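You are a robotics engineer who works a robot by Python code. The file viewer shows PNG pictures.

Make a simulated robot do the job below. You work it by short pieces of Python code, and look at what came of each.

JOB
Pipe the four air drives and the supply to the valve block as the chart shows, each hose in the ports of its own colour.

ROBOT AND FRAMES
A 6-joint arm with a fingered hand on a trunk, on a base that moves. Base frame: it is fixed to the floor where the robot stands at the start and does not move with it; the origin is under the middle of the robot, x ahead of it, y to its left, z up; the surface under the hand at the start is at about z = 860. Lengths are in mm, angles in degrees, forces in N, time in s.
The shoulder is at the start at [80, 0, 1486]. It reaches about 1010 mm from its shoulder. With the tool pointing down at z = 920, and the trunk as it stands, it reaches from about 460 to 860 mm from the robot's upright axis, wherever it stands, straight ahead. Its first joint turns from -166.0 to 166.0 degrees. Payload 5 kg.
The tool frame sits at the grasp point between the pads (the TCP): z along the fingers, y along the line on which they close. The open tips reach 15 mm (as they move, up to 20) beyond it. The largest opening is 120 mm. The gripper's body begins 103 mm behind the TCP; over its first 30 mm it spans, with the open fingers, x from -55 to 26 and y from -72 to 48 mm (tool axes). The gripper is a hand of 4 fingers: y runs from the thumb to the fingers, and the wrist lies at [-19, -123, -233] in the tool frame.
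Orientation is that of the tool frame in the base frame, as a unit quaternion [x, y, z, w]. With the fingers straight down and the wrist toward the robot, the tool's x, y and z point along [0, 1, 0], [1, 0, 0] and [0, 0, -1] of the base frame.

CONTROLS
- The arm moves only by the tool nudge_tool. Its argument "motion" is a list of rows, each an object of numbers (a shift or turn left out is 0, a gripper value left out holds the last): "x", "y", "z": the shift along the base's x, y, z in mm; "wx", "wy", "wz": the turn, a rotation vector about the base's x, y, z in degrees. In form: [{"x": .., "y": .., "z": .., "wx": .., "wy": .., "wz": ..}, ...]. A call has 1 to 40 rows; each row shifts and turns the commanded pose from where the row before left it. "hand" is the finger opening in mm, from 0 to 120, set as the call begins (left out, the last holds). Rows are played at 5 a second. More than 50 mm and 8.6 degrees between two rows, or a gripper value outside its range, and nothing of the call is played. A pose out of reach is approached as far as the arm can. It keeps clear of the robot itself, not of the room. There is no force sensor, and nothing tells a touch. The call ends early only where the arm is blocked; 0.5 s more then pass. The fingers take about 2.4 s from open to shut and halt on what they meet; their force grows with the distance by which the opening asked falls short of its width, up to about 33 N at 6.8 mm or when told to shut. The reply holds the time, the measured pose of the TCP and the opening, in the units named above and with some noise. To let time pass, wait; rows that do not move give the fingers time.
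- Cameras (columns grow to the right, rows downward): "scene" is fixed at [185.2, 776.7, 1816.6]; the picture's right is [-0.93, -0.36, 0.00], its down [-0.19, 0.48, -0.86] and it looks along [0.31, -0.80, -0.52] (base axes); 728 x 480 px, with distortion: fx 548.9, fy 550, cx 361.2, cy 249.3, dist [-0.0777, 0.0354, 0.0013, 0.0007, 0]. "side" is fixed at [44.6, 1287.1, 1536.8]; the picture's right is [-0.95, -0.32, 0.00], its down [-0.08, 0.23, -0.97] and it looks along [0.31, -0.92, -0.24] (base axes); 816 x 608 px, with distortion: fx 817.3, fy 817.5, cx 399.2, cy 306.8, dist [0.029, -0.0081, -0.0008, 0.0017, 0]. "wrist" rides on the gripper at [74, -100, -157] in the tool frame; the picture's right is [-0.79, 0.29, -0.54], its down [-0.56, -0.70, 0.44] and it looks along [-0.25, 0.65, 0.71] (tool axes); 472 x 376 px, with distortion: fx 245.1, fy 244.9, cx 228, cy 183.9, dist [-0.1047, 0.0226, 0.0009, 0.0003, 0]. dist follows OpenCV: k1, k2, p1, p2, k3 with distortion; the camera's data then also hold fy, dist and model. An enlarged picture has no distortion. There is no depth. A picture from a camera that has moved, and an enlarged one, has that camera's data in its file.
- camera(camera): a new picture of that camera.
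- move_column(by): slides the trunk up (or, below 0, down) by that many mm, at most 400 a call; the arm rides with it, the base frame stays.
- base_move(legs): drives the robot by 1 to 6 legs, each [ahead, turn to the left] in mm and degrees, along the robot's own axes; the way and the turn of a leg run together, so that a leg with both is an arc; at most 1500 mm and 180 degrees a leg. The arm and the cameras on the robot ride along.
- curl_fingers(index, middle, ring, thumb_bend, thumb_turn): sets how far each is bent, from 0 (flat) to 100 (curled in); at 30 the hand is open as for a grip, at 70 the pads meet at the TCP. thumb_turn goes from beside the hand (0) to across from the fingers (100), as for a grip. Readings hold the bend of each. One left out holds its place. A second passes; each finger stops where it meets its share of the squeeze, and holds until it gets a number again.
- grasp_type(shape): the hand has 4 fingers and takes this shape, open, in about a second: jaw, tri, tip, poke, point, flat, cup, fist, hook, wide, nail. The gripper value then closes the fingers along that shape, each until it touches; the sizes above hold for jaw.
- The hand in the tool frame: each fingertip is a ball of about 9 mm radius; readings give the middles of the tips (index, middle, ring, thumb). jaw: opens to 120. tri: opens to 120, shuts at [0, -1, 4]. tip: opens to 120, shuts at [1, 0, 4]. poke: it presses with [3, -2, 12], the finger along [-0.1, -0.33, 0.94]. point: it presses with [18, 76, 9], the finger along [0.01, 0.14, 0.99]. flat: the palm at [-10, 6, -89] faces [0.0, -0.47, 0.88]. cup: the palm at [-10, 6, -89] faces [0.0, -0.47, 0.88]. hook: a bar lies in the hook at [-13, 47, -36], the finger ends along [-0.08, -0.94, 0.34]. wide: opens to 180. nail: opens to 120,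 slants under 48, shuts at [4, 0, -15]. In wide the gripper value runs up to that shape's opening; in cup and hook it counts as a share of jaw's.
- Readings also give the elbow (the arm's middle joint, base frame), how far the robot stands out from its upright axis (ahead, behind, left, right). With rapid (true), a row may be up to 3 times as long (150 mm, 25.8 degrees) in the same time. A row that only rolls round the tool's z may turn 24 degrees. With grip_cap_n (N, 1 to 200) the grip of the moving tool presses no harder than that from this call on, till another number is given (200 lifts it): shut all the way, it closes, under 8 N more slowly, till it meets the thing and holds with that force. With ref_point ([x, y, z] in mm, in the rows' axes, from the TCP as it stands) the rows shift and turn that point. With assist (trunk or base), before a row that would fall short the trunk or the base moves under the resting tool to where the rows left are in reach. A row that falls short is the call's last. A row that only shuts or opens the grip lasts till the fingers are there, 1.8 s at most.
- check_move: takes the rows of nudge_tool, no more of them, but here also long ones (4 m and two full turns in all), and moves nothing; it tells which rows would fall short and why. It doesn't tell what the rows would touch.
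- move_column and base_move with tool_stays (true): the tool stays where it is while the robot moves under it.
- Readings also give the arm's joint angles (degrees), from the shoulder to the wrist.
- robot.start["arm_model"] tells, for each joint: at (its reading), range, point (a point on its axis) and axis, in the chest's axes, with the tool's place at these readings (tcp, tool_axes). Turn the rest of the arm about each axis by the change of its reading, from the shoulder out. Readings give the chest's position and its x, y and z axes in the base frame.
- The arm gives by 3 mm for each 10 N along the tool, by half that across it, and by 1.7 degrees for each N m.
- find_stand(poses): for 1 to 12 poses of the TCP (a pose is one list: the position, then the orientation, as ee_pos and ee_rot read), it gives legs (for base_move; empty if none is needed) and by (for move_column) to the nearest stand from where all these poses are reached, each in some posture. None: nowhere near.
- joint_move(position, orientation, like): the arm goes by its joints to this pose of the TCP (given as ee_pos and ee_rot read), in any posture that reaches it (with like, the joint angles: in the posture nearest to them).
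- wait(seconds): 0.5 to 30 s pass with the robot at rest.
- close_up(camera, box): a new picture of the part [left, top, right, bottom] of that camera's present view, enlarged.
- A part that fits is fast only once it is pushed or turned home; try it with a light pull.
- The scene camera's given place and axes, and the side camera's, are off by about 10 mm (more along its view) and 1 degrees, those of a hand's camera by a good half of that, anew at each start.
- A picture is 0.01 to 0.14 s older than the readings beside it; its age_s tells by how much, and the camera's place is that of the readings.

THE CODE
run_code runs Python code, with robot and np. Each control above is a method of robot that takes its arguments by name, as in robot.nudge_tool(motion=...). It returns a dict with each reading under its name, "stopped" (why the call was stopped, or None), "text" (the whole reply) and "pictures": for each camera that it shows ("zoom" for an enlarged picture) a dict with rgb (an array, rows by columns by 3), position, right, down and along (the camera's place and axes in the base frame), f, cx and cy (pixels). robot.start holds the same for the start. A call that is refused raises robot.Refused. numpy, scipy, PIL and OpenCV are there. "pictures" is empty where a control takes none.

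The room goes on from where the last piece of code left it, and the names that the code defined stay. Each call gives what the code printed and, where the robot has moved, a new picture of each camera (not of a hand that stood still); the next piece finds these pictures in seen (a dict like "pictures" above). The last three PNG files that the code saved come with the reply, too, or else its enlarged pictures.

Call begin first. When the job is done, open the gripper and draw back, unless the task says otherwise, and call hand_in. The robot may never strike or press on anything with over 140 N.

Request:
begin()

```text
The code runs in /workdir/runs/start0.
t: 0.0
ee_pos: [349.0, -624.1, 1283.0]
ee_rot: [0.708, 0.707, 0.0, 0.0]
opening: 119.8
shape: jaw
bend: [30.0, 30.0, 30.0, 30.0, 97.0]
fingertips: [[7.8, 67.9, 4.2], [-14.2, 69.1, 5.0], [-36.6, 69.1, 0.4], [1.3, -69.6, 2.0]]
joint angles: [77.2, 61.4, 0.0, 69.1, 40.2, -114.6, -54.7]
elbow: [161.7, -367.6, 1325.2]
trunk travel left (down, up): [-765.0, 75.0]
robot x, y, heading: [1.7, -0.3, -0.0]
stands out: [441.0, 296.0, 338.0, 700.0]
chest position: [0.3, -0.8, 1484.8]
chest axes: [[1.0, 0.0, -0.0001], [0.0, 1.0, 0.0003], [0.0001, -0.0003, 1.0]]
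at 0 s; pictures: scene, wrist, side
```

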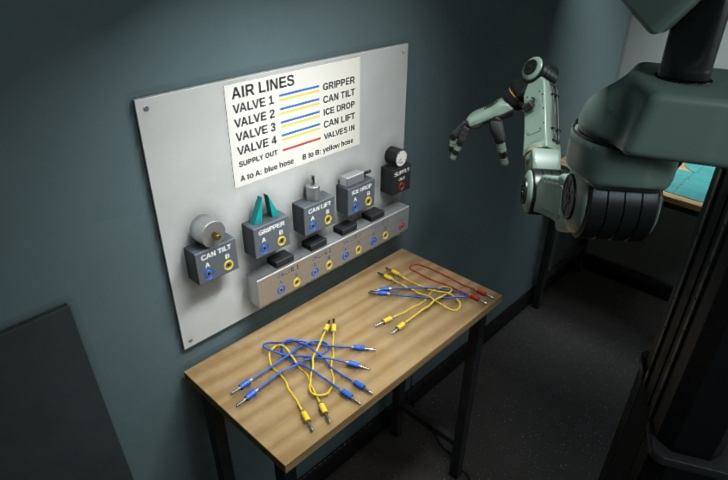

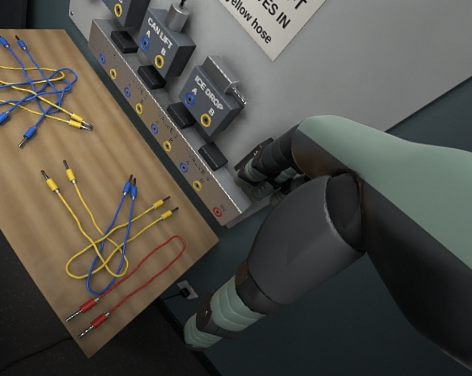

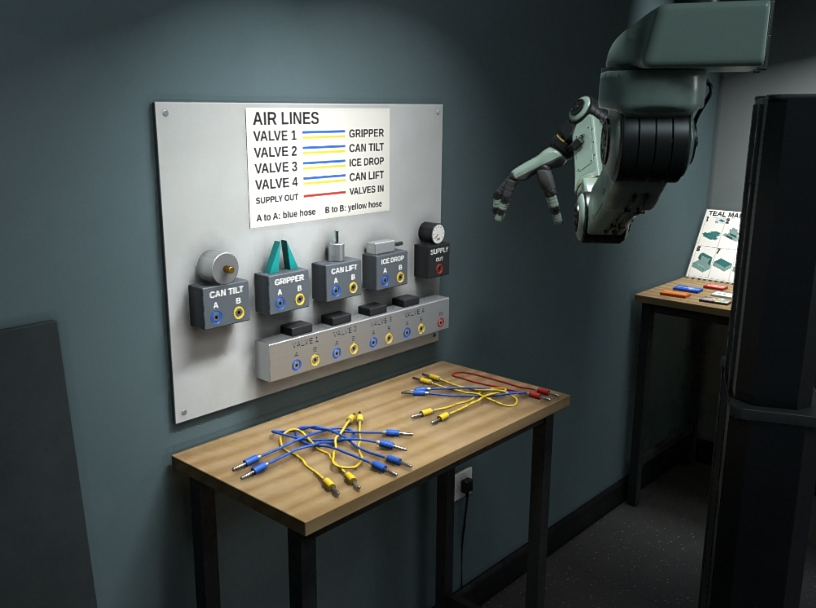

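```python
import json
print({k:v for k,v in robot.start.items() if k not in ('pictures',)})
for k,p in robot.start['pictures'].items():
    print(k,{a:b for a,b in p.items() if a!='rgb'})
from PIL import Image
def save(p,name):
    Image.fromarray(np.asarray(p['rgb']).astype(np.uint8)).save(name)
r=robot.close_up(camera='side',box=[150,90,470,420]); save(r['pictures']['zoom'],'a.png'); print({a:b for a,b in r['pictures']['zoom'].items() if a!='rgb'}, r['pictures']['zoom']['rgb'].shape)
r=robot.close_up(camera='scene',box=[210,300,400,450]); save(r['pictures']['zoom'],'b.png')
r=robot.close_up(camera='scene',box=[350,240,510,360]); save(r['pictures']['zoom'],'c.png')
```

```text
{'stopped': None, 'text': 't: 0.0\nee_pos: [349.0, -624.1, 1283.0]\nee_rot: [0.708, 0.707, 0.0, 0.0]\nopening: 119.8\nshape: jaw\nbend: [30.0, 30.0, 30.0, 30.0, 97.0]\nfingertips: [[7.8, 67.9, 4.2], [-14.2, 69.1, 5.0], [-36.6, 69.1, 0.4], [1.3, -69.6, 2.0]]\njoint angles: [77.2, 61.4, 0.0, 69.1, 40.2, -114.6, -54.7]\nelbow: [161.7, -367.6, 1325.2]\ntrunk travel left (down, up): [-765.0, 75.0]\nrobot x, y, heading: [1.7, -0.3, -0.0]\nstands out: [441.0, 296.0, 338.0, 700.0]\nchest position: [0.3, -0.8, 1484.8]\nchest axes: [[1.0, 0.0, -0.0001], [0.0, 1.0, 0.0003], [0.0001, -0.0003, 1.0]]', 't': 0.0, 'ee_pos': [349.0, -624.1, 1283.0], 'ee_rot': [0.708, 0.707, 0.0, 0.0], 'opening': 119.8, 'shape': 'jaw', 'bend': [30.0, 30.0, 30.0, 30.0, 97.0], 'fingertips': [[7.8, 67.9, 4.2], [-14.2, 69.1, 5.0], [-36.6, 69.1, 0.4], [1.3, -69.6, 2.0]], 'joint angles': [77.2, 61.4, 0.0, 69.1, 40.2, -114.6, -54.7], 'elbow': [161.7, -367.6, 1325.2], 'trunk travel left (down, up)': [-765.0, 75.0], 'robot x, y, heading': [1.7, -0.3, -0.0], 'stands out': [441.0, 296.0, 338.0, 700.0], 'chest position': [0.3, -0.8, 1484.8],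 'chest axes': [[1.0, 0.0, -0.0001], [0.0, 1.0, 0.0003], [0.0001, -0.0003, 1.0]], 'arm_model': {'at': [77.18, 61.38, 0.0, 69.1, 40.2, -114.64, -54.7], 'range': [[-164.0, 164.0], [-66.0, 124.0], [0.0, 0.0], [2.0, 147.0], [-164.0, 164.0], [-115.0, 115.0], [-172.0, 172.0]], 'point': [[79.9, 0.4, 105.1], [79.9, 0.4, 0.1], [103.7, -104.2, -58.4], [163.3, -366.2, -160.8], [187.3, -471.4, -119.6], [226.3, -642.7, 30.4], [268.4, -642.8, -25.5]], 'axis': [[0.0001, -0.0003, -1.0], [-0.9751, -0.2219, 0.0], [0.0, 0.0, 0.0], [-0.9751, -0.2219, 0.0], [0.1688, -0.7415, 0.6494], [-0.6518, -0.5782, -0.4908], [0.6017, -0.0003, -0.7987]], 'slides': [False, False, False, False, False, False, False], 'tcp': [349.2, -623.4, -202.6], 'tool_axes': [[-0.0002, 1.0, -0.0005], [1.0, 0.0002, -0.0002], [-0.0002, -0.0005, -1.0]]}}
scene {'position': array([ 185.2,  776.7, 1816.6]), 'right': array([-0.9336, -0.3584,  0.    ]), 'down': array([-0.1855,  0.4832, -0.8556]), 'along': array([ 0.3066, -0.7988, -0.5176]), 'f': 548.9, 'cx': 361.2, 'cy': 249.3, 'fy': 550.0, 'dist': array([-0.0777,  0.0354,  0.0013,  0.0007,  0.    ]), 'model': 'radial', 'age_s': 0.027}
wrist {'position': array([ 248.9, -549.7, 1439.7]), 'right': array([ 0.2882, -0.7894,  0.542 ]), 'down': array([-0.6998, -0.56  , -0.4435]), 'along': array([ 0.6537, -0.2516, -0.7137]), 'f': 245.1, 'cx': 228.0, 'cy': 183.9, 'fy': 244.9, 'dist': array([-0.1047,  0.0226,  0.0009,  0.0003,  0.    ]), 'model': 'radial', 'age_s': 0.033}
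side {'position': array([  44.6, 1287.1, 1536.8]), 'right': array([-0.9463, -0.3232,  0.    ]), 'down': array([-0.0777,  0.2276, -0.9707]), 'along': array([ 0.3137, -0.9185, -0.2405]), 'f': 817.3, 'cx': 399.2, 'cy': 306.8, 'fy': 817.5, 'dist': array([ 0.029 , -0.0081, -0.0008,  0.0017,  0.    ]), 'model': 'radial', 'age_s': 0.031}
{'position': array([  44.6, 1287.1, 1536.8]), 'right': array([-0.9463, -0.3232,  0.    ]), 'down': array([-0.0777,  0.2276, -0.9707]), 'along': array([ 0.3137, -0.9185, -0.2405]), 'f': 1503.1, 'cx': 571.7, 'cy': 397.4, 'age_s': 0.031} (606, 816, 3)
at 0 s; pictures: a.png, b.png, c.png
```

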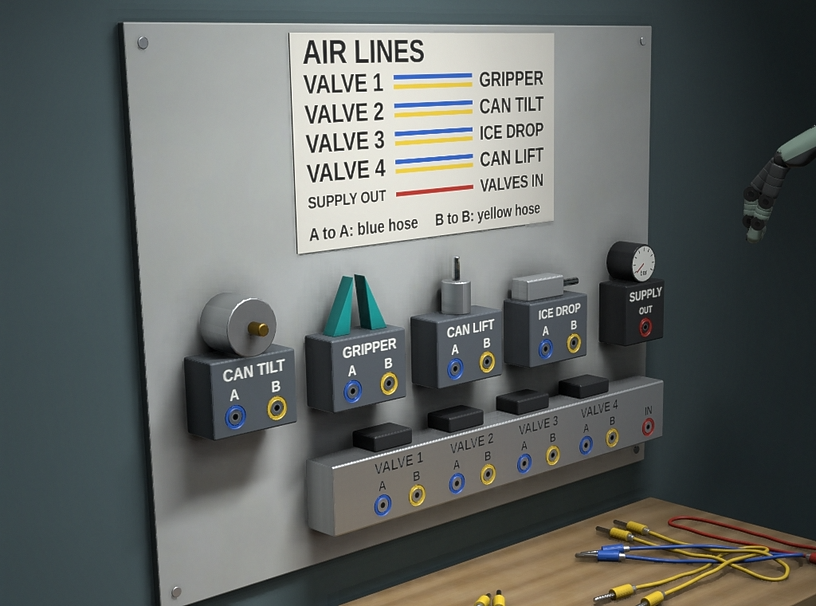

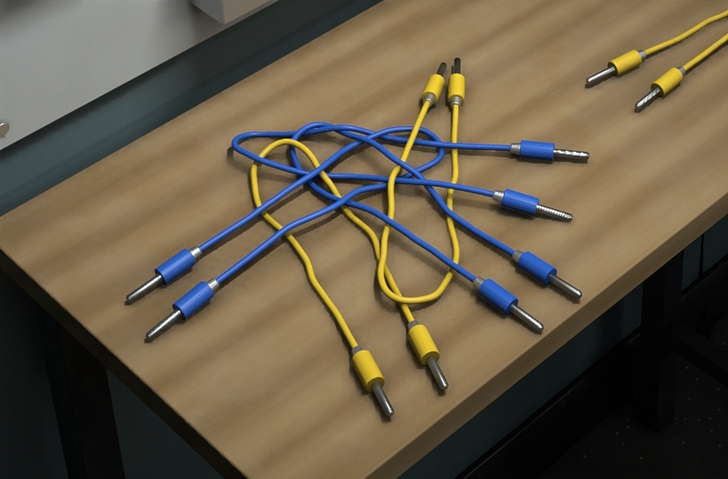

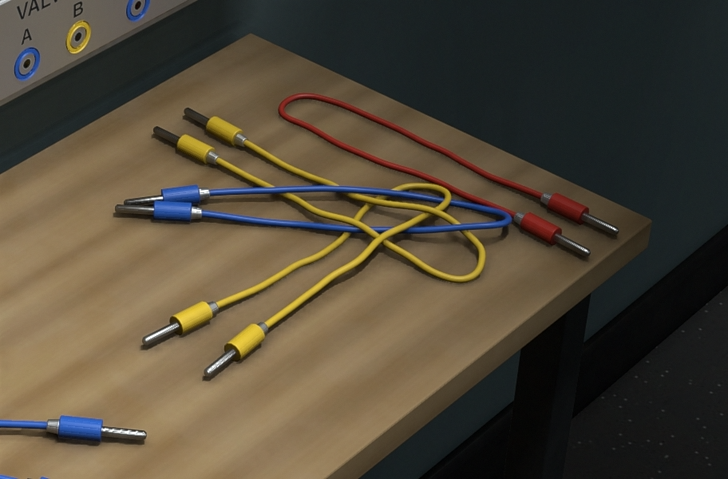

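```python
import time, cv2
from scipy.spatial.transform import Rotation as Rot
def Kmat(p):
    return np.array([[p['f'],0,p['cx']],[0,p.get('fy',p['f']),p['cy']],[0,0,1.]])
def ray(p,uv):
    d=p.get('dist',None)
    if d is None: d=np.zeros(5)
    n=cv2.undistortPointsIter(np.array([[uv]],float),Kmat(p),np.asarray(d,float),None,None,(3,100,1e-10))[0,0]
    v=n[0]*np.asarray(p['right'])+n[1]*np.asarray(p['down'])+np.asarray(p['along'])
    return np.asarray(p['position'],float), v/np.linalg.norm(v)
def proj(p,X):
    X=np.atleast_2d(np.asarray(X,float))-np.asarray(p['position'])
    c=np.stack([X@np.asarray(p['right']),X@np.asarray(p['down']),X@np.asarray(p['along'])],1)
    d=p.get('dist',None)
    if d is None: d=np.zeros(5)
    uv,_=cv2.projectPoints(c,np.zeros(3),np.zeros(3),Kmat(p),np.asarray(d,float))
    return uv[:,0,:]
def tri(rays):
    A=np.zeros((3,3));b=np.zeros(3)
    for o,v in rays:
        M=np.eye(3)-np.outer(v,v);A+=M;b+=M@o
    X=np.linalg.solve(A,b)
    return X,[float(np.linalg.norm(np.cross(X-o,v))) for o,v in rays]
def onplane(p,uv,n,c):
    o,v=ray(p,uv);n=np.asarray(n,float);return o+v*(c-o@n)/(v@n)
S=robot.start['pictures']
sc,si,wr=S['scene'],S['side'],S['wrist']
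pts={'tabFL':[(287,467),(305,526),None],'tabBL':[(184,372),(172,456),None],'tabFR':[(502,295),(570,396),(89,358)],'tabBR':[(404,248),(444,361),(218,240)],
'IN':[(402,227),(441,322),(219,212)],'V1A':[(281,289),(297,364),(102,60)],'V4B':[(386,235),(421,328),(197,186)],'iceB':[(367,202),(401,277),(206,120)],'tiltA':[(209,273),(217,317),None],'sup':[(402,186),(439,269),None]}
for k,v in pts.items():
    R=[ray(c,u) for c,u in zip((sc,si,wr),v) if u]
    X,e=tri(R);print(k,X.round(1),np.round(e,1))
```

```text
tabFL [597.9 147.5 841.9] [4.6 4.6]
tabBL [959.3   1.9 855.1] [2.8 2.8]
tabFR [ 250.1 -630.   846.4] [18.7  9.9 28.6]
tabBR [ 620.1 -803.1  834.8] [11.6 12.4 21.1]
IN [ 609.9 -724.1  965. ] [10.3 13.8 16.9]
V1A [ 801.2 -253.3  975.2] [ 6.7 11.9 17.9]
V4B [ 638.7 -644.1  968.1] [ 8.3 13.3 18.4]
iceB [ 673.7 -565.1 1115.6] [ 8.5 11.3 11. ]
tiltA [ 876.9  -58.3 1133.4] [2.5 2.5]
sup [ 605.3 -660.6 1133.4] [1.5 1.5]
at 0 s; pictures: none, as the robot has not moved
```

```python
from scipy.optimize import least_squares
AM=robot.start['arm_model']
q0=np.array(AM['at']);PT=np.array(AM['point']);AX=np.array(AM['axis']);RG=np.array(AM['range'])
T0R=np.array(AM['tool_axes']).T;T0p=np.array(AM['tcp'])
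U_,_,Vt_=np.linalg.svd(T0R);T0R=U_@Vt_
JI=[0,1,3,4,5,6]
def rotm(a,th):
    a=a/np.linalg.norm(a);K=np.array([[0,-a[2],a[1]],[a[2],0,-a[0]],[-a[1],a[0],0]])
    return np.eye(3)+np.sin(th)*K+(1-np.cos(th))*K@K
def fk(q,full=False):
    R=np.eye(3);t=np.zeros(3);ps=[];axs=[]
    for j in JI:
        ps.append(R@PT[j]+t);axs.append(R@AX[j])
        Rj=rotm(AX[j],np.radians(q[j]-q0[j]));tj=PT[j]-Rj@PT[j]
        t=R@tj+t;R=R@Rj
    if full: return R@T0p+t,R@T0R,np.array(ps),np.array(axs)
    return R@T0p+t,R@T0R
def ik(p,R,qi,it=60,lim=True):
    q=np.array(qi,float)
    for k in range(it):
        pp,RR,ps,axs=fk(q,True)
        e=np.r_[p-pp,300*Rot.from_matrix(R@RR.T).as_rotvec()]
        if np.linalg.norm(e)<0.05: break
        J=np.vstack([np.cross(axs,pp-ps).T,300*axs.T])
        dq=J.T@np.linalg.solve(J@J.T+25*np.eye(6),e)
        m=np.abs(dq).max()
        if m>0.4: dq*=0.4/m
        q[JI]+=np.degrees(dq)
        if lim: q=np.clip(q,RG[:,0],RG[:,1])
    return q,np.linalg.norm(e)
np.set_printoptions(suppress=True,precision=3,linewidth=160)
p,R,ps,axs=fk(np.zeros(7),True);print(p,R,ps,axs,sep='\n')
r=robot.grasp_type(shape='tip');print(r['text'])
r=robot.camera(camera='wrist');save(r['pictures']['wrist'],'a.png')
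r=robot.close_up(camera='side',box=[470,80,640,250]); save(r['pictures']['zoom'],'b.png')
r=robot.close_up(camera='scene',box=[430,40,580,190]); save(r['pictures']['zoom'],'c.png')
```

```text
[   37.961    19.502 -1006.883]
[[-0.     0.799 -0.602]
 [ 1.    -0.    -0.   ]
 [-0.    -0.602 -0.799]]
[[  79.9      0.4    105.1  ]
 [  79.877    0.365    0.1  ]
 [ 118.637    0.206 -407.009]
 [  79.903    0.228 -515.821]
 [  79.899    0.156 -746.829]
 [  79.964    0.083 -816.809]]
[[ 0. -0. -1.]
 [ 0. -1.  0.]
 [ 0. -1.  0.]
 [ 0. -0. -1.]
 [ 0. -1.  0.]
 [ 0. -0. -1.]]
t: 0.9
ee_pos: [348.9, -624.2, 1283.1]
ee_rot: [0.708, 0.707, 0.0, 0.0]
opening: 116.2
shape: tip
bend: [32.0, 90.0, 94.0, 30.0, 97.0]
fingertips: [[0.8, 63.8, 4.8], [-11.3, -4.0, -49.3], [-33.2, -7.6, -62.7], [-0.9, -70.8, 2.4]]
joint angles: [77.2, 61.4, 0.0, 69.1, 40.2, -114.6, -54.7]
elbow: [161.7, -367.6, 1325.2]
trunk travel left (down, up): [-765.0, 75.0]
robot x, y, heading: [1.7, -0.3, -0.0]
stands out: [425.0, 296.0, 338.0, 700.0]
chest position: [0.1, -0.8, 1484.8]
chest axes: [[1.0, 0.0, 0.0], [0.0, 1.0, 0.0003], [0.0, -0.0003, 1.0]]
at 1 s; pictures: scene, wrist, side, a.png, b.png, c.png
```

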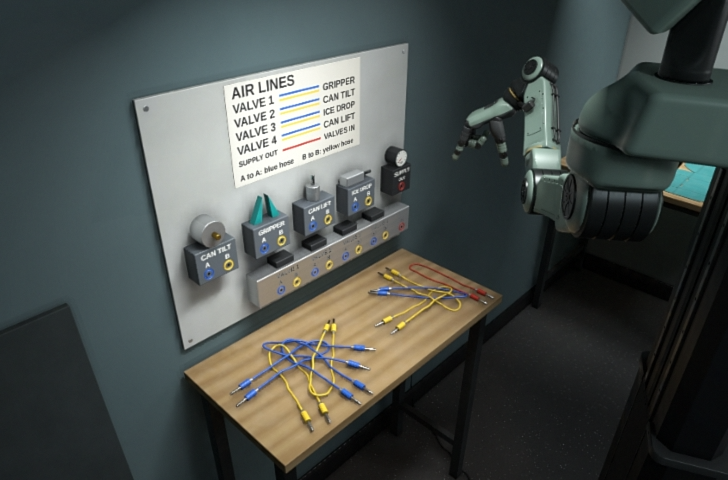

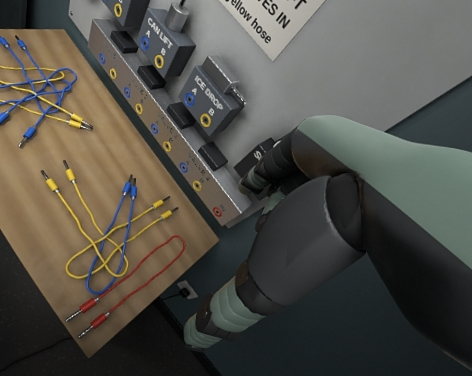

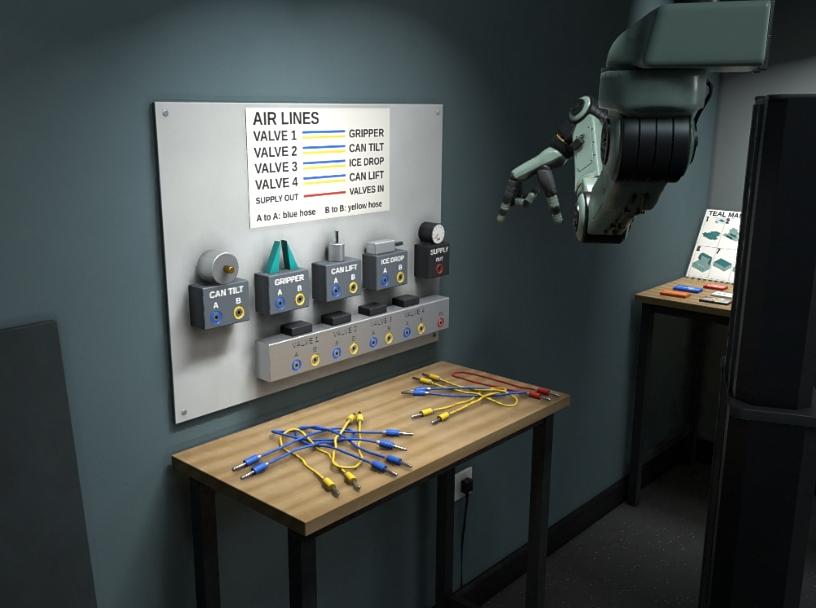

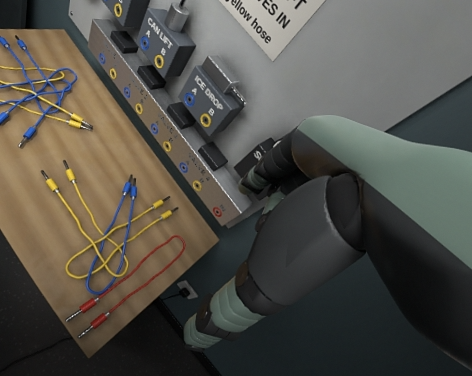

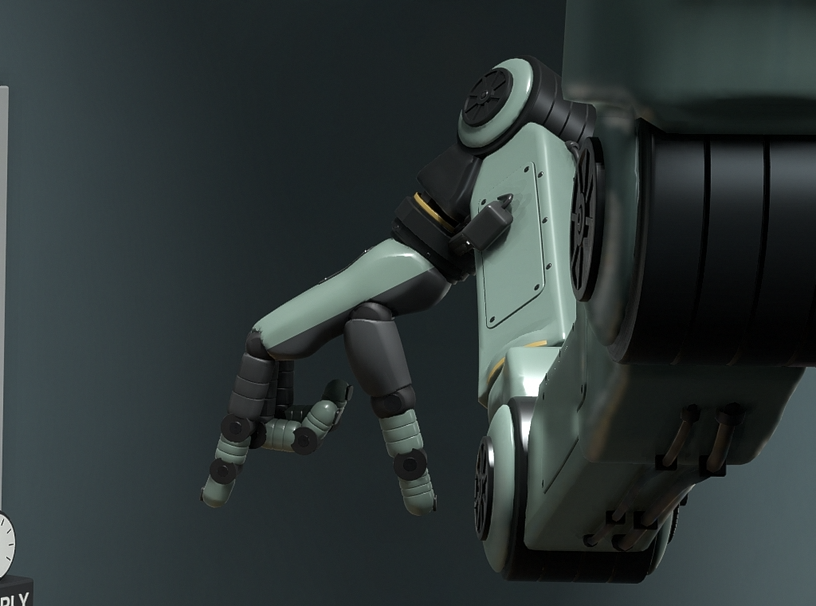

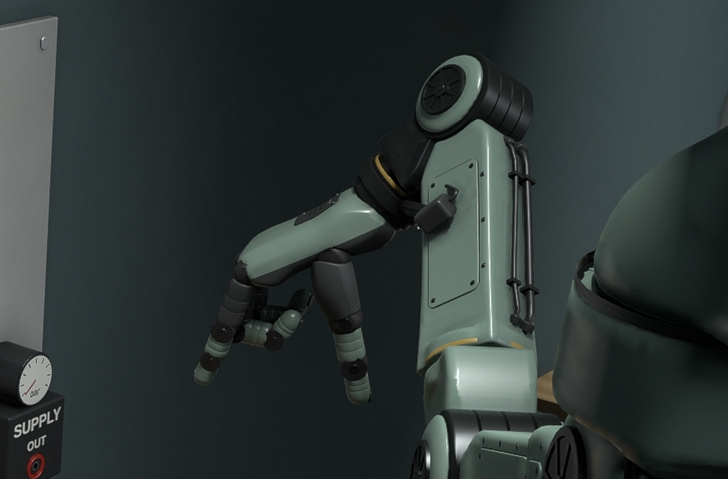

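```python
def zoom(cam,box):
    return robot.close_up(camera=cam,box=[float(b) for b in box])['pictures']['zoom']
def tile(ims,cols,name,size=None):
    ims=[np.asarray(i).astype(np.uint8) for i in ims]
    if size: ims=[cv2.resize(i,(int(i.shape[1]*size/i.shape[0]),size),interpolation=cv2.INTER_AREA) for i in ims]
    H=max(i.shape[0] for i in ims);W=max(i.shape[1] for i in ims)
    rows=(len(ims)+cols-1)//cols
    out=np.zeros((rows*H,cols*W,3),np.uint8)
    for k,i in enumerate(ims): out[(k//cols)*H:(k//cols)*H+i.shape[0],(k%cols)*W:(k%cols)*W+i.shape[1]]=i
    Image.fromarray(out).save(name)
A=[];B=[]
for sh in ['tip','nail','tri']:
    robot.grasp_type(shape=sh)
    for op in [36,14]:
        r=robot.nudge_tool(motion=[{}],hand=op)
        r=robot.wait(seconds=1)
        print(sh,op,r['opening'],r['bend'],r['fingertips'])
        A.append(zoom('side',[470,130,606,232])['rgb'])
        B.append(zoom('wrist',[150,120,390,310])['rgb'])
tile(A,2,'a.png',400);tile(B,2,'b.png',376)
```

```text
tip 36 35.9 [58.0, 93.0, 95.0, 58.0, 100.0] [[-0.5, 25.9, 4.4], [-10.8, -3.9, -56.1], [-33.1, -7.7, -66.5], [-0.4, -28.7, 3.5]]
tip 14 11.6 [64.0, 93.0, 95.0, 66.0, 100.0] [[2.0, 15.8, 4.4], [-11.6, -4.2, -54.9], [-33.0, -7.8, -66.1], [0.9, -17.4, 3.9]]
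nail 36 36.7 [70.0, 93.0, 95.0, 48.0, 100.0] [[2.5, 27.2, -15.5], [-11.9, -4.0, -55.2], [-33.0, -7.8, -66.1], [2.7, -27.8, -16.8]]
nail 14 13.8 [73.0, 93.0, 95.0, 48.0, 100.0] [[4.5, 16.3, -15.5], [-11.9, -4.0, -55.2], [-33.1, -8.4, -64.4], [3.4, -16.9, -16.0]]
tri 36 35.3 [58.0, 58.0, 95.0, 58.0, 100.0] [[11.3, 25.9, 5.1], [-11.6, 27.0, 5.0], [-33.6, -8.8, -65.2], [0.0, -28.4, 4.0]]
tri 14 15.2 [66.0, 65.0, 95.0, 65.0, 100.0] [[11.1, 15.7, 4.0], [-12.0, 16.0, 5.5], [-32.4, -7.9, -65.2], [-0.1, -17.0, 2.8]]
at 21 s; pictures: scene, wrist, side, a.png, b.png
```

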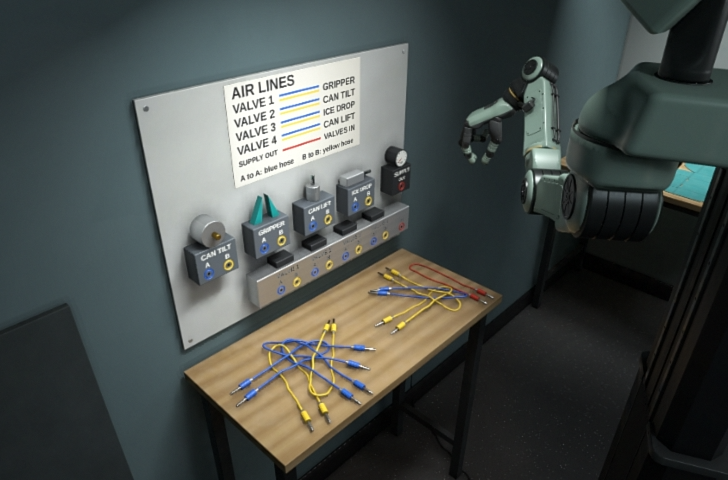

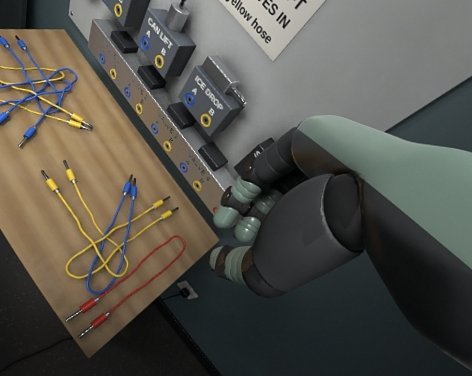

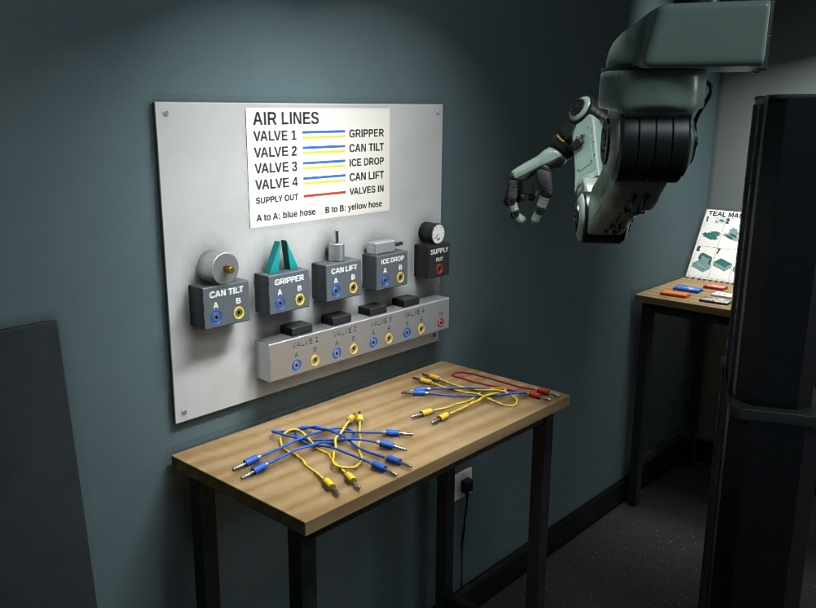

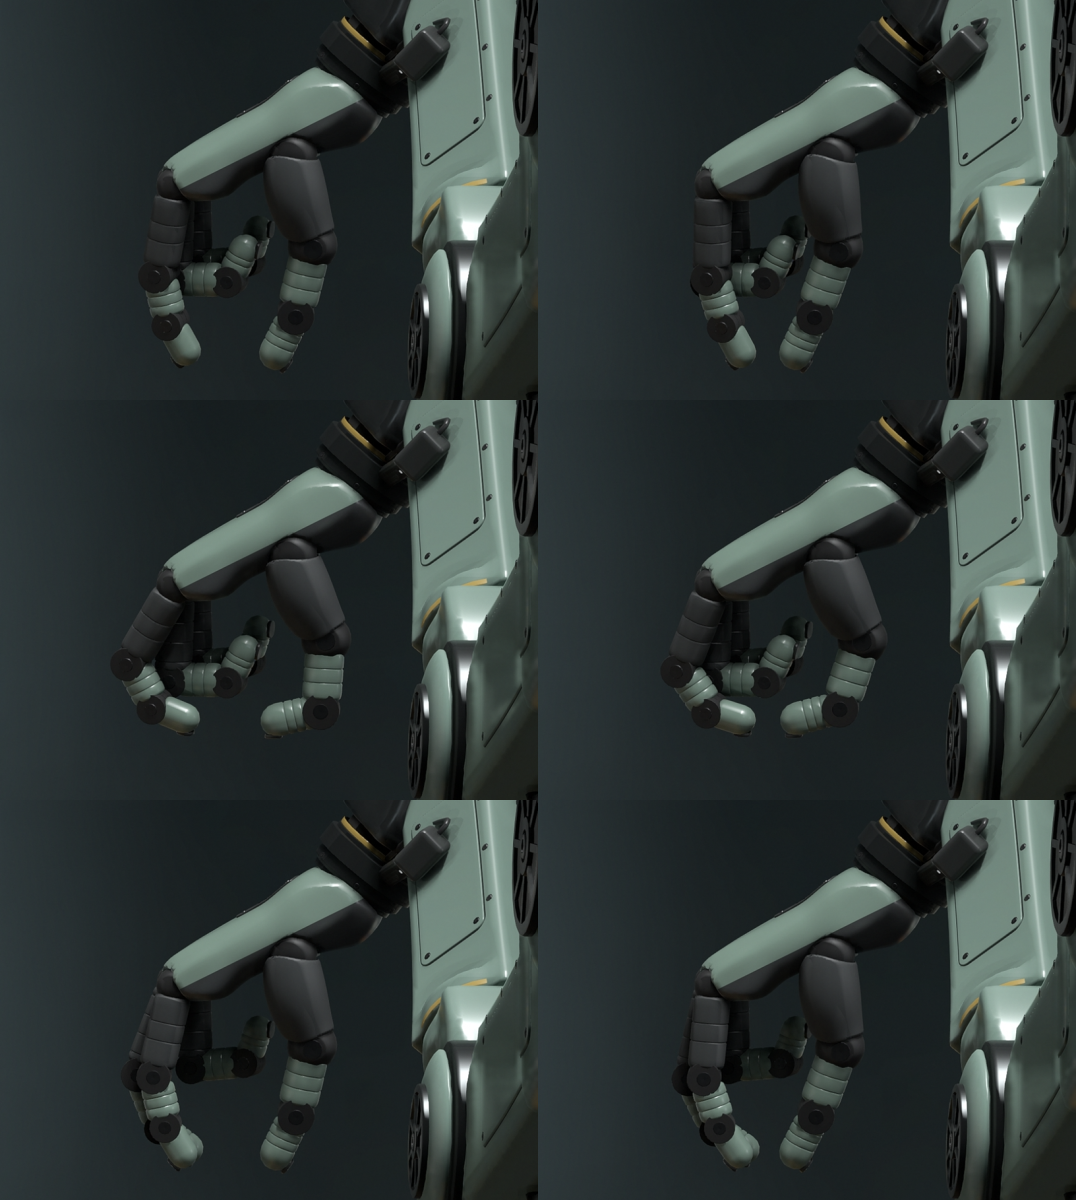

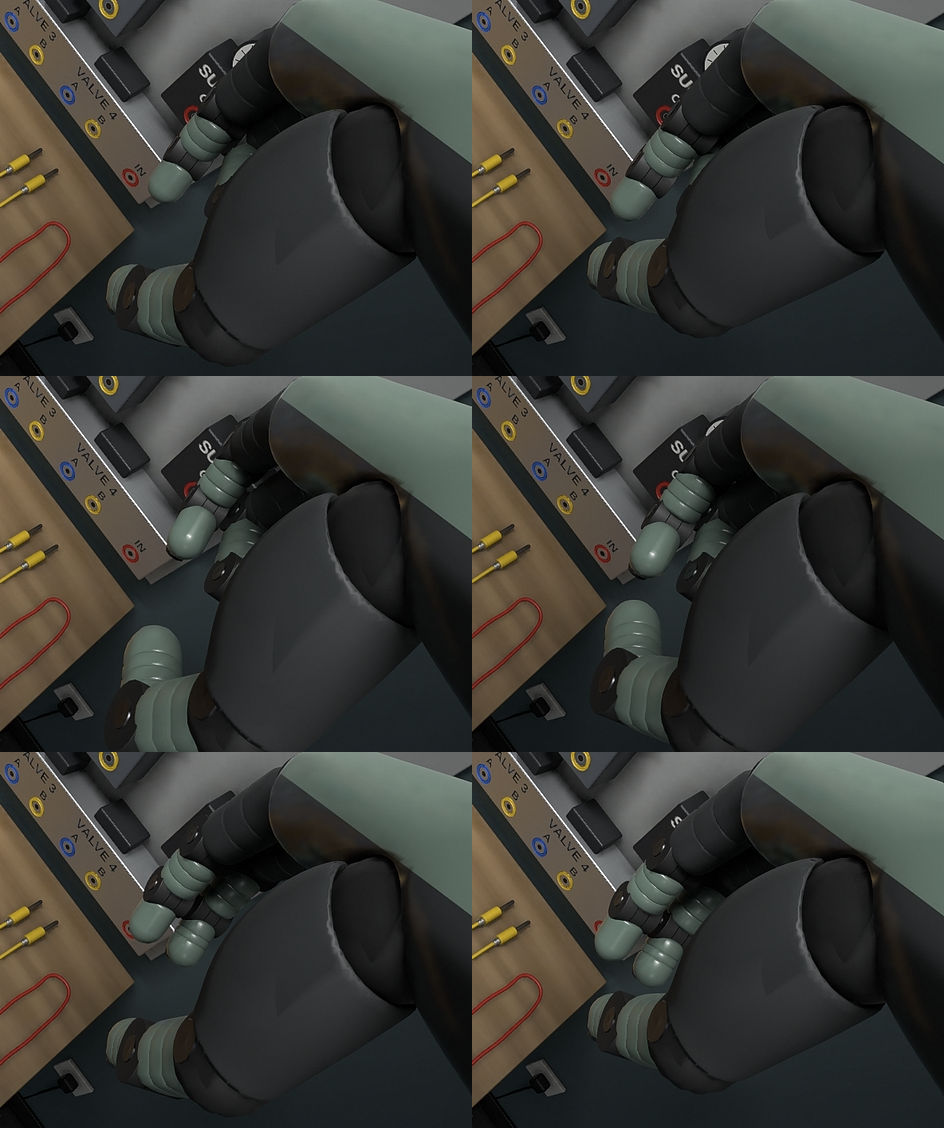

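```python
r=robot.grasp_type(shape='tip'); r=robot.nudge_tool(motion=[{}],hand=36)
WA=np.radians(-23.0)
def setW(a):
    global Nw,Tw,Zw,RW,WA
    WA=a;Nw=np.array([np.cos(a),np.sin(a),0]);Tw=np.array([-np.sin(a),np.cos(a),0]);Zw=np.array([0,0,1.]);RW=np.stack([Nw,Tw,Zw],1)
setW(WA)
def Rg(psi,al,roll=0):
    # wall frame: pin direction yaw psi (0 = into wall), hand tilted back by al, rolled about pin
    d=np.array([np.cos(np.radians(psi)),np.sin(np.radians(psi)),0]);Z=np.array([0,0,1.]);a=np.radians(al)
    x=d*np.cos(a)+Z*np.sin(a);z=-Z*np.cos(a)+d*np.sin(a);y=np.cross(z,x)
    return rotm(d,np.radians(roll))@np.stack([x,y,z],1)
def ik_all(p,R):
    # analytic-ish: p,R in chest frame -> list of solutions ignoring limits, with margin
    W=p+R@WT
    out=[]
    d=W-np.array([79.9,0.3,0.1]);L=np.linalg.norm(d)
    l1=np.hypot(38.76,407.1);l2=np.hypot(38.74,339.8)
    if L>l1+l2: return out
    q1=-np.degrees(np.arctan2(d[1],d[0]))
    g=np.arccos(np.clip((L*L-l1*l1-l2*l2)/(2*l1*l2),-1,1))
    a1=np.arctan2(38.76,407.1);a2=np.arctan2(-38.74,339.8)
    el=np.arctan2(np.hypot(d[0],d[1]),-d[2])
    u=el-np.arctan2(l2*np.sin(g),l1+l2*np.cos(g))
    q2=np.degrees(u-a1);q4=np.degrees(g+a1-a2)
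    R3=rotm(np.array([0,0,-1.]),np.radians(q1))@rotm(np.array([0,-1.,0]),np.radians(q2+q4))
    M=R3.T@R@RZ0.T
    e=Rot.from_matrix(M).as_euler('ZYZ',degrees=True)
    for s in (0,1):
        a,b,c=(e if s==0 else (e[0]+180,-e[1],e[2]+180))
        w=lambda x:(x+180)%360-180
        q=np.array([q1,q2,0,q4,w(-a),-b,w(-c)])
        m=np.min(np.minimum(q-RG[:,0],RG[:,1]-q)[JI])
        out.append((m,q))
    return sorted(out,key=lambda t:-t[0])
pz,RZ0,psz,_=fk(np.zeros(7),True);WT=RZ0.T@(psz[4]-pz);print(WT)
print(ik_all(T0p,T0R))
for fwd in (0,100,170):
  for ch in (1400,1485,1555):
    s=''
    for (n,t,z) in [(820,290,1125),(820,80,975),(820,-150,975),(820,-420,975),(820,-380,1125)]:
        o=ik_all(np.array([n-fwd,t,z-ch]),Rg(0,42))
        s+=' | '+(str(o[0][1][JI].round().astype(int)) if o else 'none')
    print(fwd,ch,s)
for fwd in (0,100,170):
  for ch in (1400,1485,1555):
    for n,t in [(570,0),(720,0)]:
        s=''
        for psi in range(0,360,30):
            o=ik_all(np.array([n-fwd,t,870-ch]),Rg(psi,42))
            s+='%5d'%o[0][0] if o else '    x'
        print(fwd,ch,n,t,s)
```

```text
[ -19.417 -123.005 -232.924]
[(np.float64(0.3402077718085508), array([  77.179,   61.381,    0.   ,   69.12 ,   40.203, -114.66 ,  -54.691])), (np.float64(0.3402077718085508), array([  77.179,   61.381,    0.   ,   69.12 , -139.797,  114.66 ,  125.309]))]
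0 1400  | [-36  59  49 -54 -96 129] | [-20  35  69 -49 -82 122] | [  3  30  78 -38 -70 103] | [ 28  42  57 -22 -49  84] | [ 24  45  77 -20 -72  78]
0 1485  | [-36  57  38 -53 -88 139] | [-20  35  55 -51 -72 133] | [  3  29  66 -42 -59 112] | [ 28  44  38 -31 -34  95] | [ 24  40  70 -22 -62  82]
0 1555  | none | [-20  39  35 123  63 -33] | [  3  31  51 -49 -50 124] | none | [ 24  39  62 -25 -52  87]
100 1400  | [ -41   45   77  -58 -108  120] | [-23  21  92 -50 -90 117] | [  3  16 100 -36 -76  97] | [ 32  28  82 -15 -58  74] | [ 29  34  99 -16 -81  71]
100 1485  | [ -41   41   70  -55 -102  129] | [-23  19  81 -51 -82 127] | [  3  13  90 -39 -65 106] | [ 32  26  70 -18 -45  79] | [ 29  28  93 -17 -70  74]
100 1555  | [-41  39  62 -54 -96 138] | [-23  20  69 127  74 -43] | [  3  13  78 -43 -56 115] | [ 32  28  56 -24 -33  86] | [ 29  25  86 -18 -60  78]
170 1400  | [ -46   38   90  -62 -114  116] | [-27  13 105 -51 -95 116] | [  4   7 113 -35 -78  95] | [ 37  20  95 -11 -62  68] | [ 33  27 111 -13 -86  67]
170 1485  | [ -46   33   84  -58 -109  126] | [-27  10  94 -51 -87 126] | [  4   3 102 -38 -67 103] | [ 37  17  84 -13 -49  72] | [ 33  20 106 -13 -74  69]
170 1555  | [ -46   30   77  -56 -103  135] | [-27  10  82 -52 -80 136] | [  4   3  91 -42 -58 112] | [ 37  17  72 -16 -37  76] | [ 33  16  99 -14 -63  72]
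0 1400 570 0    33   31   34   35   16    4    x    x    x  -11   -8    7
0 1400 720 0    40   53   57   46   13    x    x    x    x    x    x   19
0 1485 570 0    37   45   49   45   25    x    x    x    x    x    3   16
0 1485 720 0    37   68   71   48    x    x    x    x    x    x    x   27
0 1555 570 0    39   55   59   52   34    x    x    x    x    x    x   24
0 1555 720 0    43   60   54    x    x    x    x    x    x    x    x    x
100 1400 570 0    27   20   24   29    9   -5  -16  -22  -27  -26  -16    0
100 1400 720 0    35   37   41   38   20    x    x    x    x    x   -3   11
100 1485 570 0    36   36   38   38   17    4    0    x   -6  -11   -6    9
100 1485 720 0    38   51   55   48   30    x    x    x    x    x    x   20
100 1555 570 0    39   41   46   45   25   16    x    x    x    x    4   17
100 1555 720 0    40   61   65   55    x    x    x    x    x    x    x   29
170 1400 570 0    21   16   18   23    4  -10  -22  -30  -34  -32  -21   -4
170 1400 720 0    32   28   32   34   14    1    1    x    x  -16  -10    6
170 1485 570 0    30   29   34   32   12   -1  -10  -15  -19  -18  -11    4
170 1485 720 0    36   43   46   43   23   16    x    x    x    x    0   14
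170 1555 570 0    36   33   38   39   20    8    3    3   -1   -5   -1   11
170 1555 720 0    39   52   56   51   33    x    x    x    x    x   18   23
at 24 s; pictures: scene, wrist, side
```

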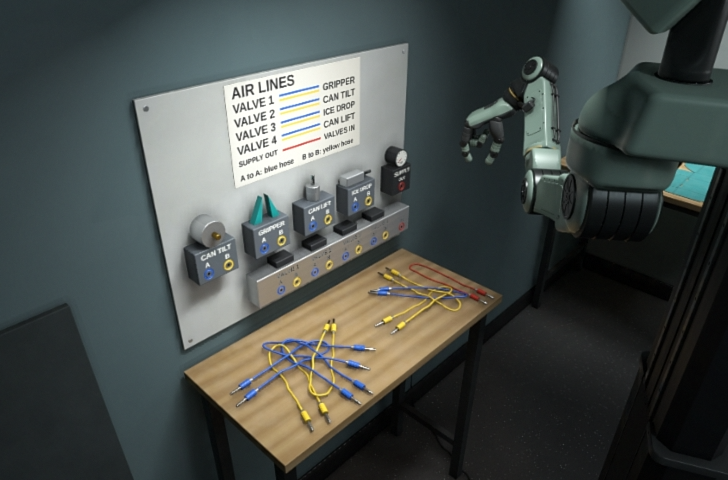

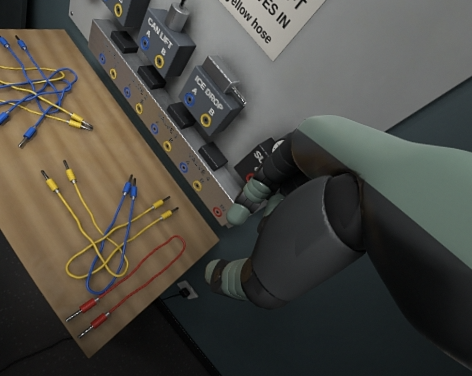

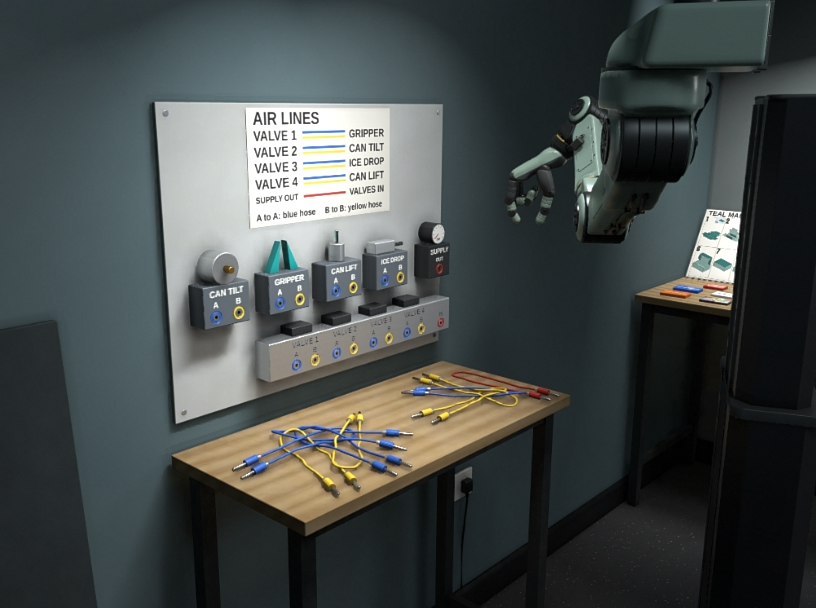

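```python
cur={}
def upd(r):
    global cur
    for k in r:
        if k not in('pictures','text'): cur[k]=r[k]
    if r.get('stopped'): print('STOPPED:',r['stopped'])
    return r
def pose():
    return np.array(cur['ee_pos'],float),Rot.from_quat(cur['ee_rot']).as_matrix()
def wpose():
    p,R=pose();return RW.T@p,RW.T@R
def chest():
    return np.array(cur['chest position'],float),np.array(cur['chest axes'],float).T
def ikw(pw,Rw):
    c,C=chest();return ik_all(C.T@(RW@pw-c),C.T@RW@Rw)
def fkw(q):
    c,C=chest();p,R=fk(q);return RW.T@(C@p+c),RW.T@C@R
def ik_near(pw,Rw,q):
    o=ikw(pw,Rw)
    if not o: return None,-99
    best=None
    for m,qq in o:
        qq=qq.copy()
        for j in (4,6): qq[j]+=360*np.round((q[j]-qq[j])/360)
        d=np.abs(qq-q).sum()
        if best is None or d<best[0]: best=(d,qq)
    qq=best[1];return qq,np.min(np.minimum(qq-RG[:,0],RG[:,1]-qq)[JI])
def interp(p0,R0,p1,R1,step=30,ang=6):
    rv=Rot.from_matrix(R1@R0.T).as_rotvec()
    n=int(max(1,np.ceil(np.linalg.norm(p1-p0)/step),np.ceil(np.degrees(np.linalg.norm(rv))/ang)))
    return [(p0+(p1-p0)*k/n,Rot.from_rotvec(rv*k/n).as_matrix()@R0) for k in range(1,n+1)]
def chk(path,q=None):
    q=np.array(cur['joint angles'],float) if q is None else q;mm=999;jm=0
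    for p,R in path:
        qq,m=ik_near(p,R,q)
        if qq is None: return -99,999,q
        mm=min(mm,m);jm=max(jm,np.abs(qq-q).max());q=qq
    return mm,jm,q
def rows_of(path,p0,R0):
    rows=[]
    for p,R in path:
        d=RW@(p-p0);w=np.degrees(RW@Rot.from_matrix(R@R0.T).as_rotvec())
        rows.append(dict(x=float(d[0]),y=float(d[1]),z=float(d[2]),wx=float(w[0]),wy=float(w[1]),wz=float(w[2])));p0,R0=p,R
    return rows
def play(rows,**kw):
    for i in range(0,len(rows),40):
        r=upd(robot.nudge_tool(motion=rows[i:i+40],**kw))
        if r.get('stopped'): print(r['text'][-400:]);return r
    return r
def go(p1,R1=None,step=30,ang=6,force=False,**kw):
    p0,R0=wpose();p1=np.array(p1,float)
    if R1 is None: R1=R0
    path=interp(p0,R0,p1,R1,step,ang);mm,jm,q=chk(path)
    if (mm<0.2 or jm>30) and not force: raise Exception('path infeasible margin %.1f jump %.1f'%(mm,jm))
    r=play(rows_of(path,p0,R0),**kw)
    p,R=wpose();e=np.linalg.norm(p-p1);ea=np.degrees(Rot.from_matrix(R@R1.T).magnitude())
    if e>3 or ea>1.5: print('go: off by',(p-p1).round(1),round(ea,1))
    return r
def qpath(qa,qb,n=None):
    n=n or int(max(2,np.abs(qb-qa).max()/2.0))
    P=[fkw(qa+(qb-qa)*k/n) for k in range(n+1)]
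    out=[];last=P[0]
    for k in range(1,n+1):
        nx=P[min(k+1,n)]
        if k==n or np.linalg.norm(nx[0]-last[0])>35 or np.degrees(Rot.from_matrix(nx[1]@last[1].T).magnitude())>7:
            out.append(P[k]);last=P[k]
    return out
r=upd(robot.base_move(legs=[[0,-23],[70,0]]));print(r['text'])
print(wpose())
pw=np.array([560,-200,1130.]);Rw=Rg(0,42)
print(ikw(pw,Rw))
p0,R0=wpose();print(chk(interp(p0,R0,pw,Rw)))
qa=np.array(cur['joint angles']);qb=ik_near(pw,Rw,qa)[0]
print(np.array([p for p,R in qpath(qa,qb)]).round())
```

```text
t: 26.8
ee_pos: [134.9, -737.6, 1283.5]
ee_rot: [0.836, 0.549, 0.0, 0.0]
opening: 34.4
shape: tip
bend: [57.0, 93.0, 95.0, 59.0, 100.0]
fingertips: [[1.2, 27.0, 5.0], [-12.3, -4.6, -55.7], [-32.4, -7.9, -65.2], [0.5, -28.0, 4.2]]
joint angles: [77.2, 61.4, 0.0, 69.0, 40.1, -114.6, -54.7]
elbow: [67.1, -428.0, 1325.0]
trunk travel left (down, up): [-765.0, 75.0]
robot x, y, heading: [60.3, -25.2, -23.3]
stands out: [405.0, 296.0, 338.0, 701.0]
chest position: [61.0, -27.2, 1486.1]
chest axes: [[0.9177, -0.3972, 0.0012], [0.3972, 0.9177, 0.0002], [-0.0012, 0.0003, 1.0]]
(array([ 412.379, -626.255, 1283.5  ]), array([[ 0.007,  1.   ,  0.   ],
       [ 1.   , -0.007,  0.   ],
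       [ 0.   ,  0.   , -1.   ]]))
[(np.float64(4.751706539884282), array([ 16.884,  -7.388,   0.   , 142.248, -24.65 , -86.031,  77.74 ])), (np.float64(4.751706539884282), array([  16.884,   -7.388,    0.   ,  142.248,  155.35 ,   86.031, -102.26 ]))]
(np.float64(0.12702482130154635), np.float64(11.6695414923866), array([ 16.884,  -7.388,   0.   , 142.248, -24.65 , -86.031,  77.74 ]))
[[ 428. -617. 1269.]
 [ 444. -607. 1255.]
 [ 459. -595. 1242.]
 [ 481. -577. 1222.]
 [ 501. -557. 1204.]
 [ 520. -536. 1186.]
 [ 538. -515. 1170.]
 [ 554. -493. 1155.]
 [ 567. -470. 1141.]
 [ 579. -447. 1128.]
 [ 589. -424. 1117.]
 [ 599. -394. 1105.]
 [ 606. -365. 1096.]
 [ 609. -336. 1090.]
 [ 608. -309. 1088.]
 [ 604. -283. 1089.]
 [ 598. -259. 1094.]
 [ 588. -237. 1102.]
 [ 575. -217. 1114.]
 [ 560. -200. 1130.]]
at 27 s; pictures: scene, wrist, side
```

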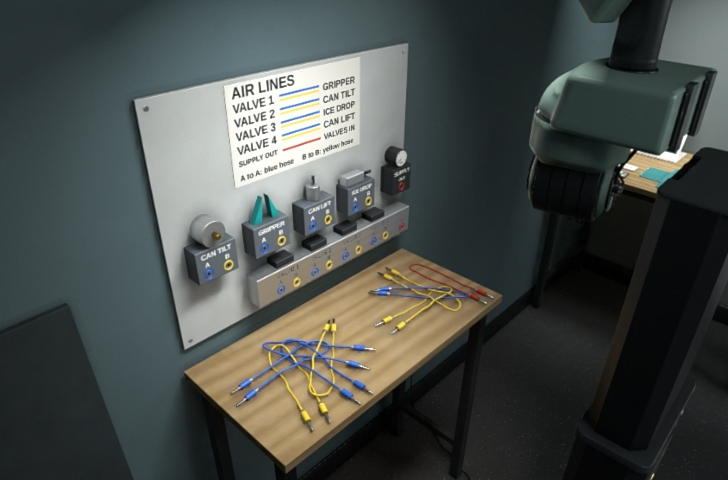

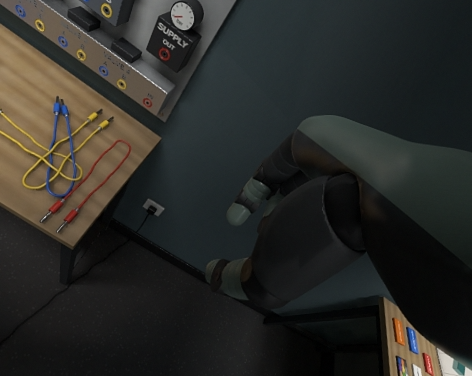

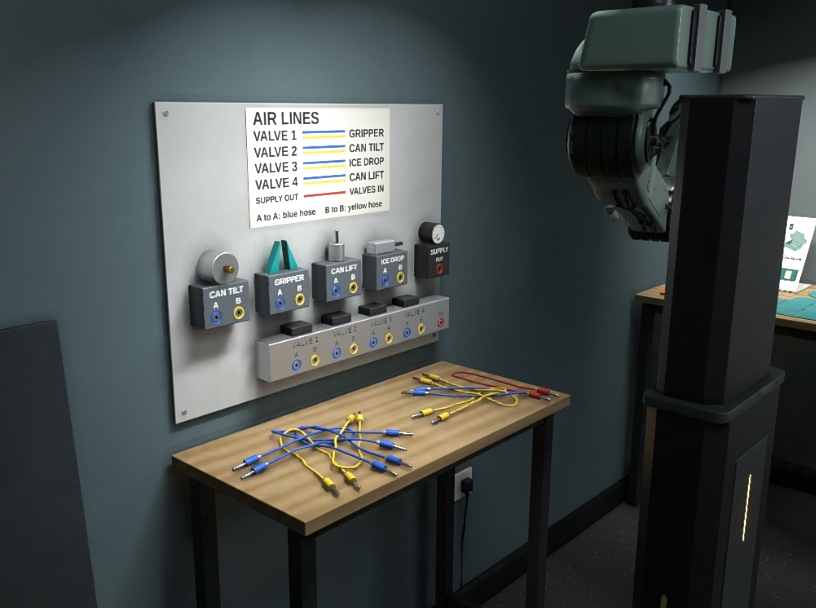

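```python
def goq(pw,Rw,qb=None,**kw):
    qa=np.array(cur['joint angles'],float)
    if qb is None:
        qb,m=ik_near(np.array(pw,float),Rw,qa);assert m>0,m
    P=qpath(qa,qb)
    p0,R0=wpose()
    r=play(rows_of(P,p0,R0),**kw)
    if r.get('stopped'): return r
    return go(pw,Rw,**kw)
r=goq([650,-300,1080],Rg(0,42));print(r['text']);print(wpose())
```

```text
t: 31.6
ee_pos: [481.4, -529.7, 1082.1]
ee_rot: [0.915, -0.185, 0.352, 0.069]
opening: 34.4
shape: tip
bend: [57.0, 93.0, 95.0, 59.0, 100.0]
fingertips: [[1.2, 27.0, 5.0], [-12.3, -4.6, -55.7], [-32.4, -7.9, -65.2], [0.5, -28.0, 4.2]]
joint angles: [27.8, 4.6, 0.0, 119.5, -16.6, -72.8, 73.6]
elbow: [181.9, -112.2, 1084.5]
joints allow a turn about the tool's z of: [60.0, -190.0]
trunk travel left (down, up): [-765.0, 75.0]
robot x, y, heading: [60.2, -25.1, -23.3]
stands out: [602.0, 296.0, 338.0, 353.0]
chest position: [63.4, -28.2, 1485.4]
chest axes: [[0.9177, -0.3973, -0.0001], [0.3973, 0.9177, 0.0002], [0.0, -0.0002, 1.0]]
(array([ 650.101, -299.493, 1082.1  ]), array([[ 0.743,  0.004,  0.67 ],
       [ 0.   , -1.   ,  0.006],
       [ 0.67 , -0.004, -0.743]]))
at 32 s; pictures: scene, wrist, side
```

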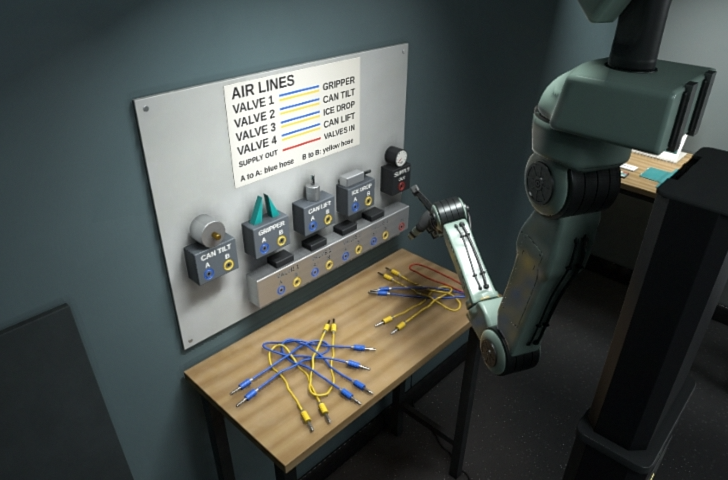

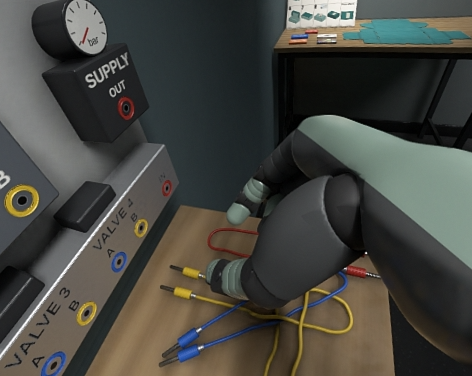

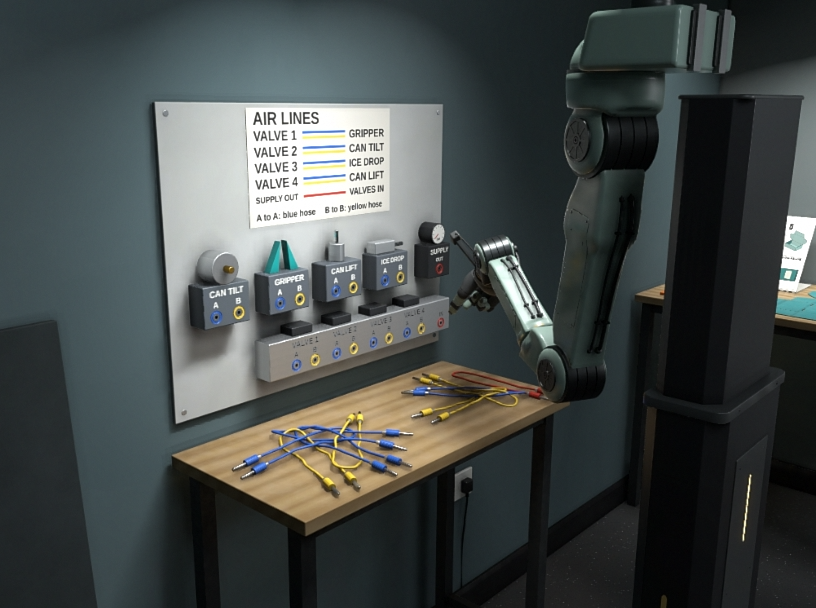

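```python
z=zoom('wrist',[0,165,80,235]);print({a:b for a,b in z.items() if a!='rgb'},z['rgb'].shape)
z2=zoom('wrist',[60,240,160,330]);z3=zoom('wrist',[145,250,225,314]);z4=zoom('wrist',[90,75,170,139])
tile([z['rgb'],z2['rgb'],z3['rgb'],z4['rgb']],2,'a.png')
z5=zoom('side',[280,300,416,402]);z6=zoom('scene',[200,200,321,280])
save(z5,'b.png');save(z6,'c.png')
```

```text
{'position': array([ 472.7, -419.7, 1247.1]), 'right': array([-0.987,  0.1  , -0.13 ]), 'down': array([ 0.163,  0.693, -0.702]), 'along': array([ 0.019, -0.714, -0.7  ]), 'f': 1202.9, 'cx': 1227.0, 'cy': 102.4, 'age_s': 0.027} (376, 472, 3)
at 32 s; pictures: a.png, b.png, c.png
```

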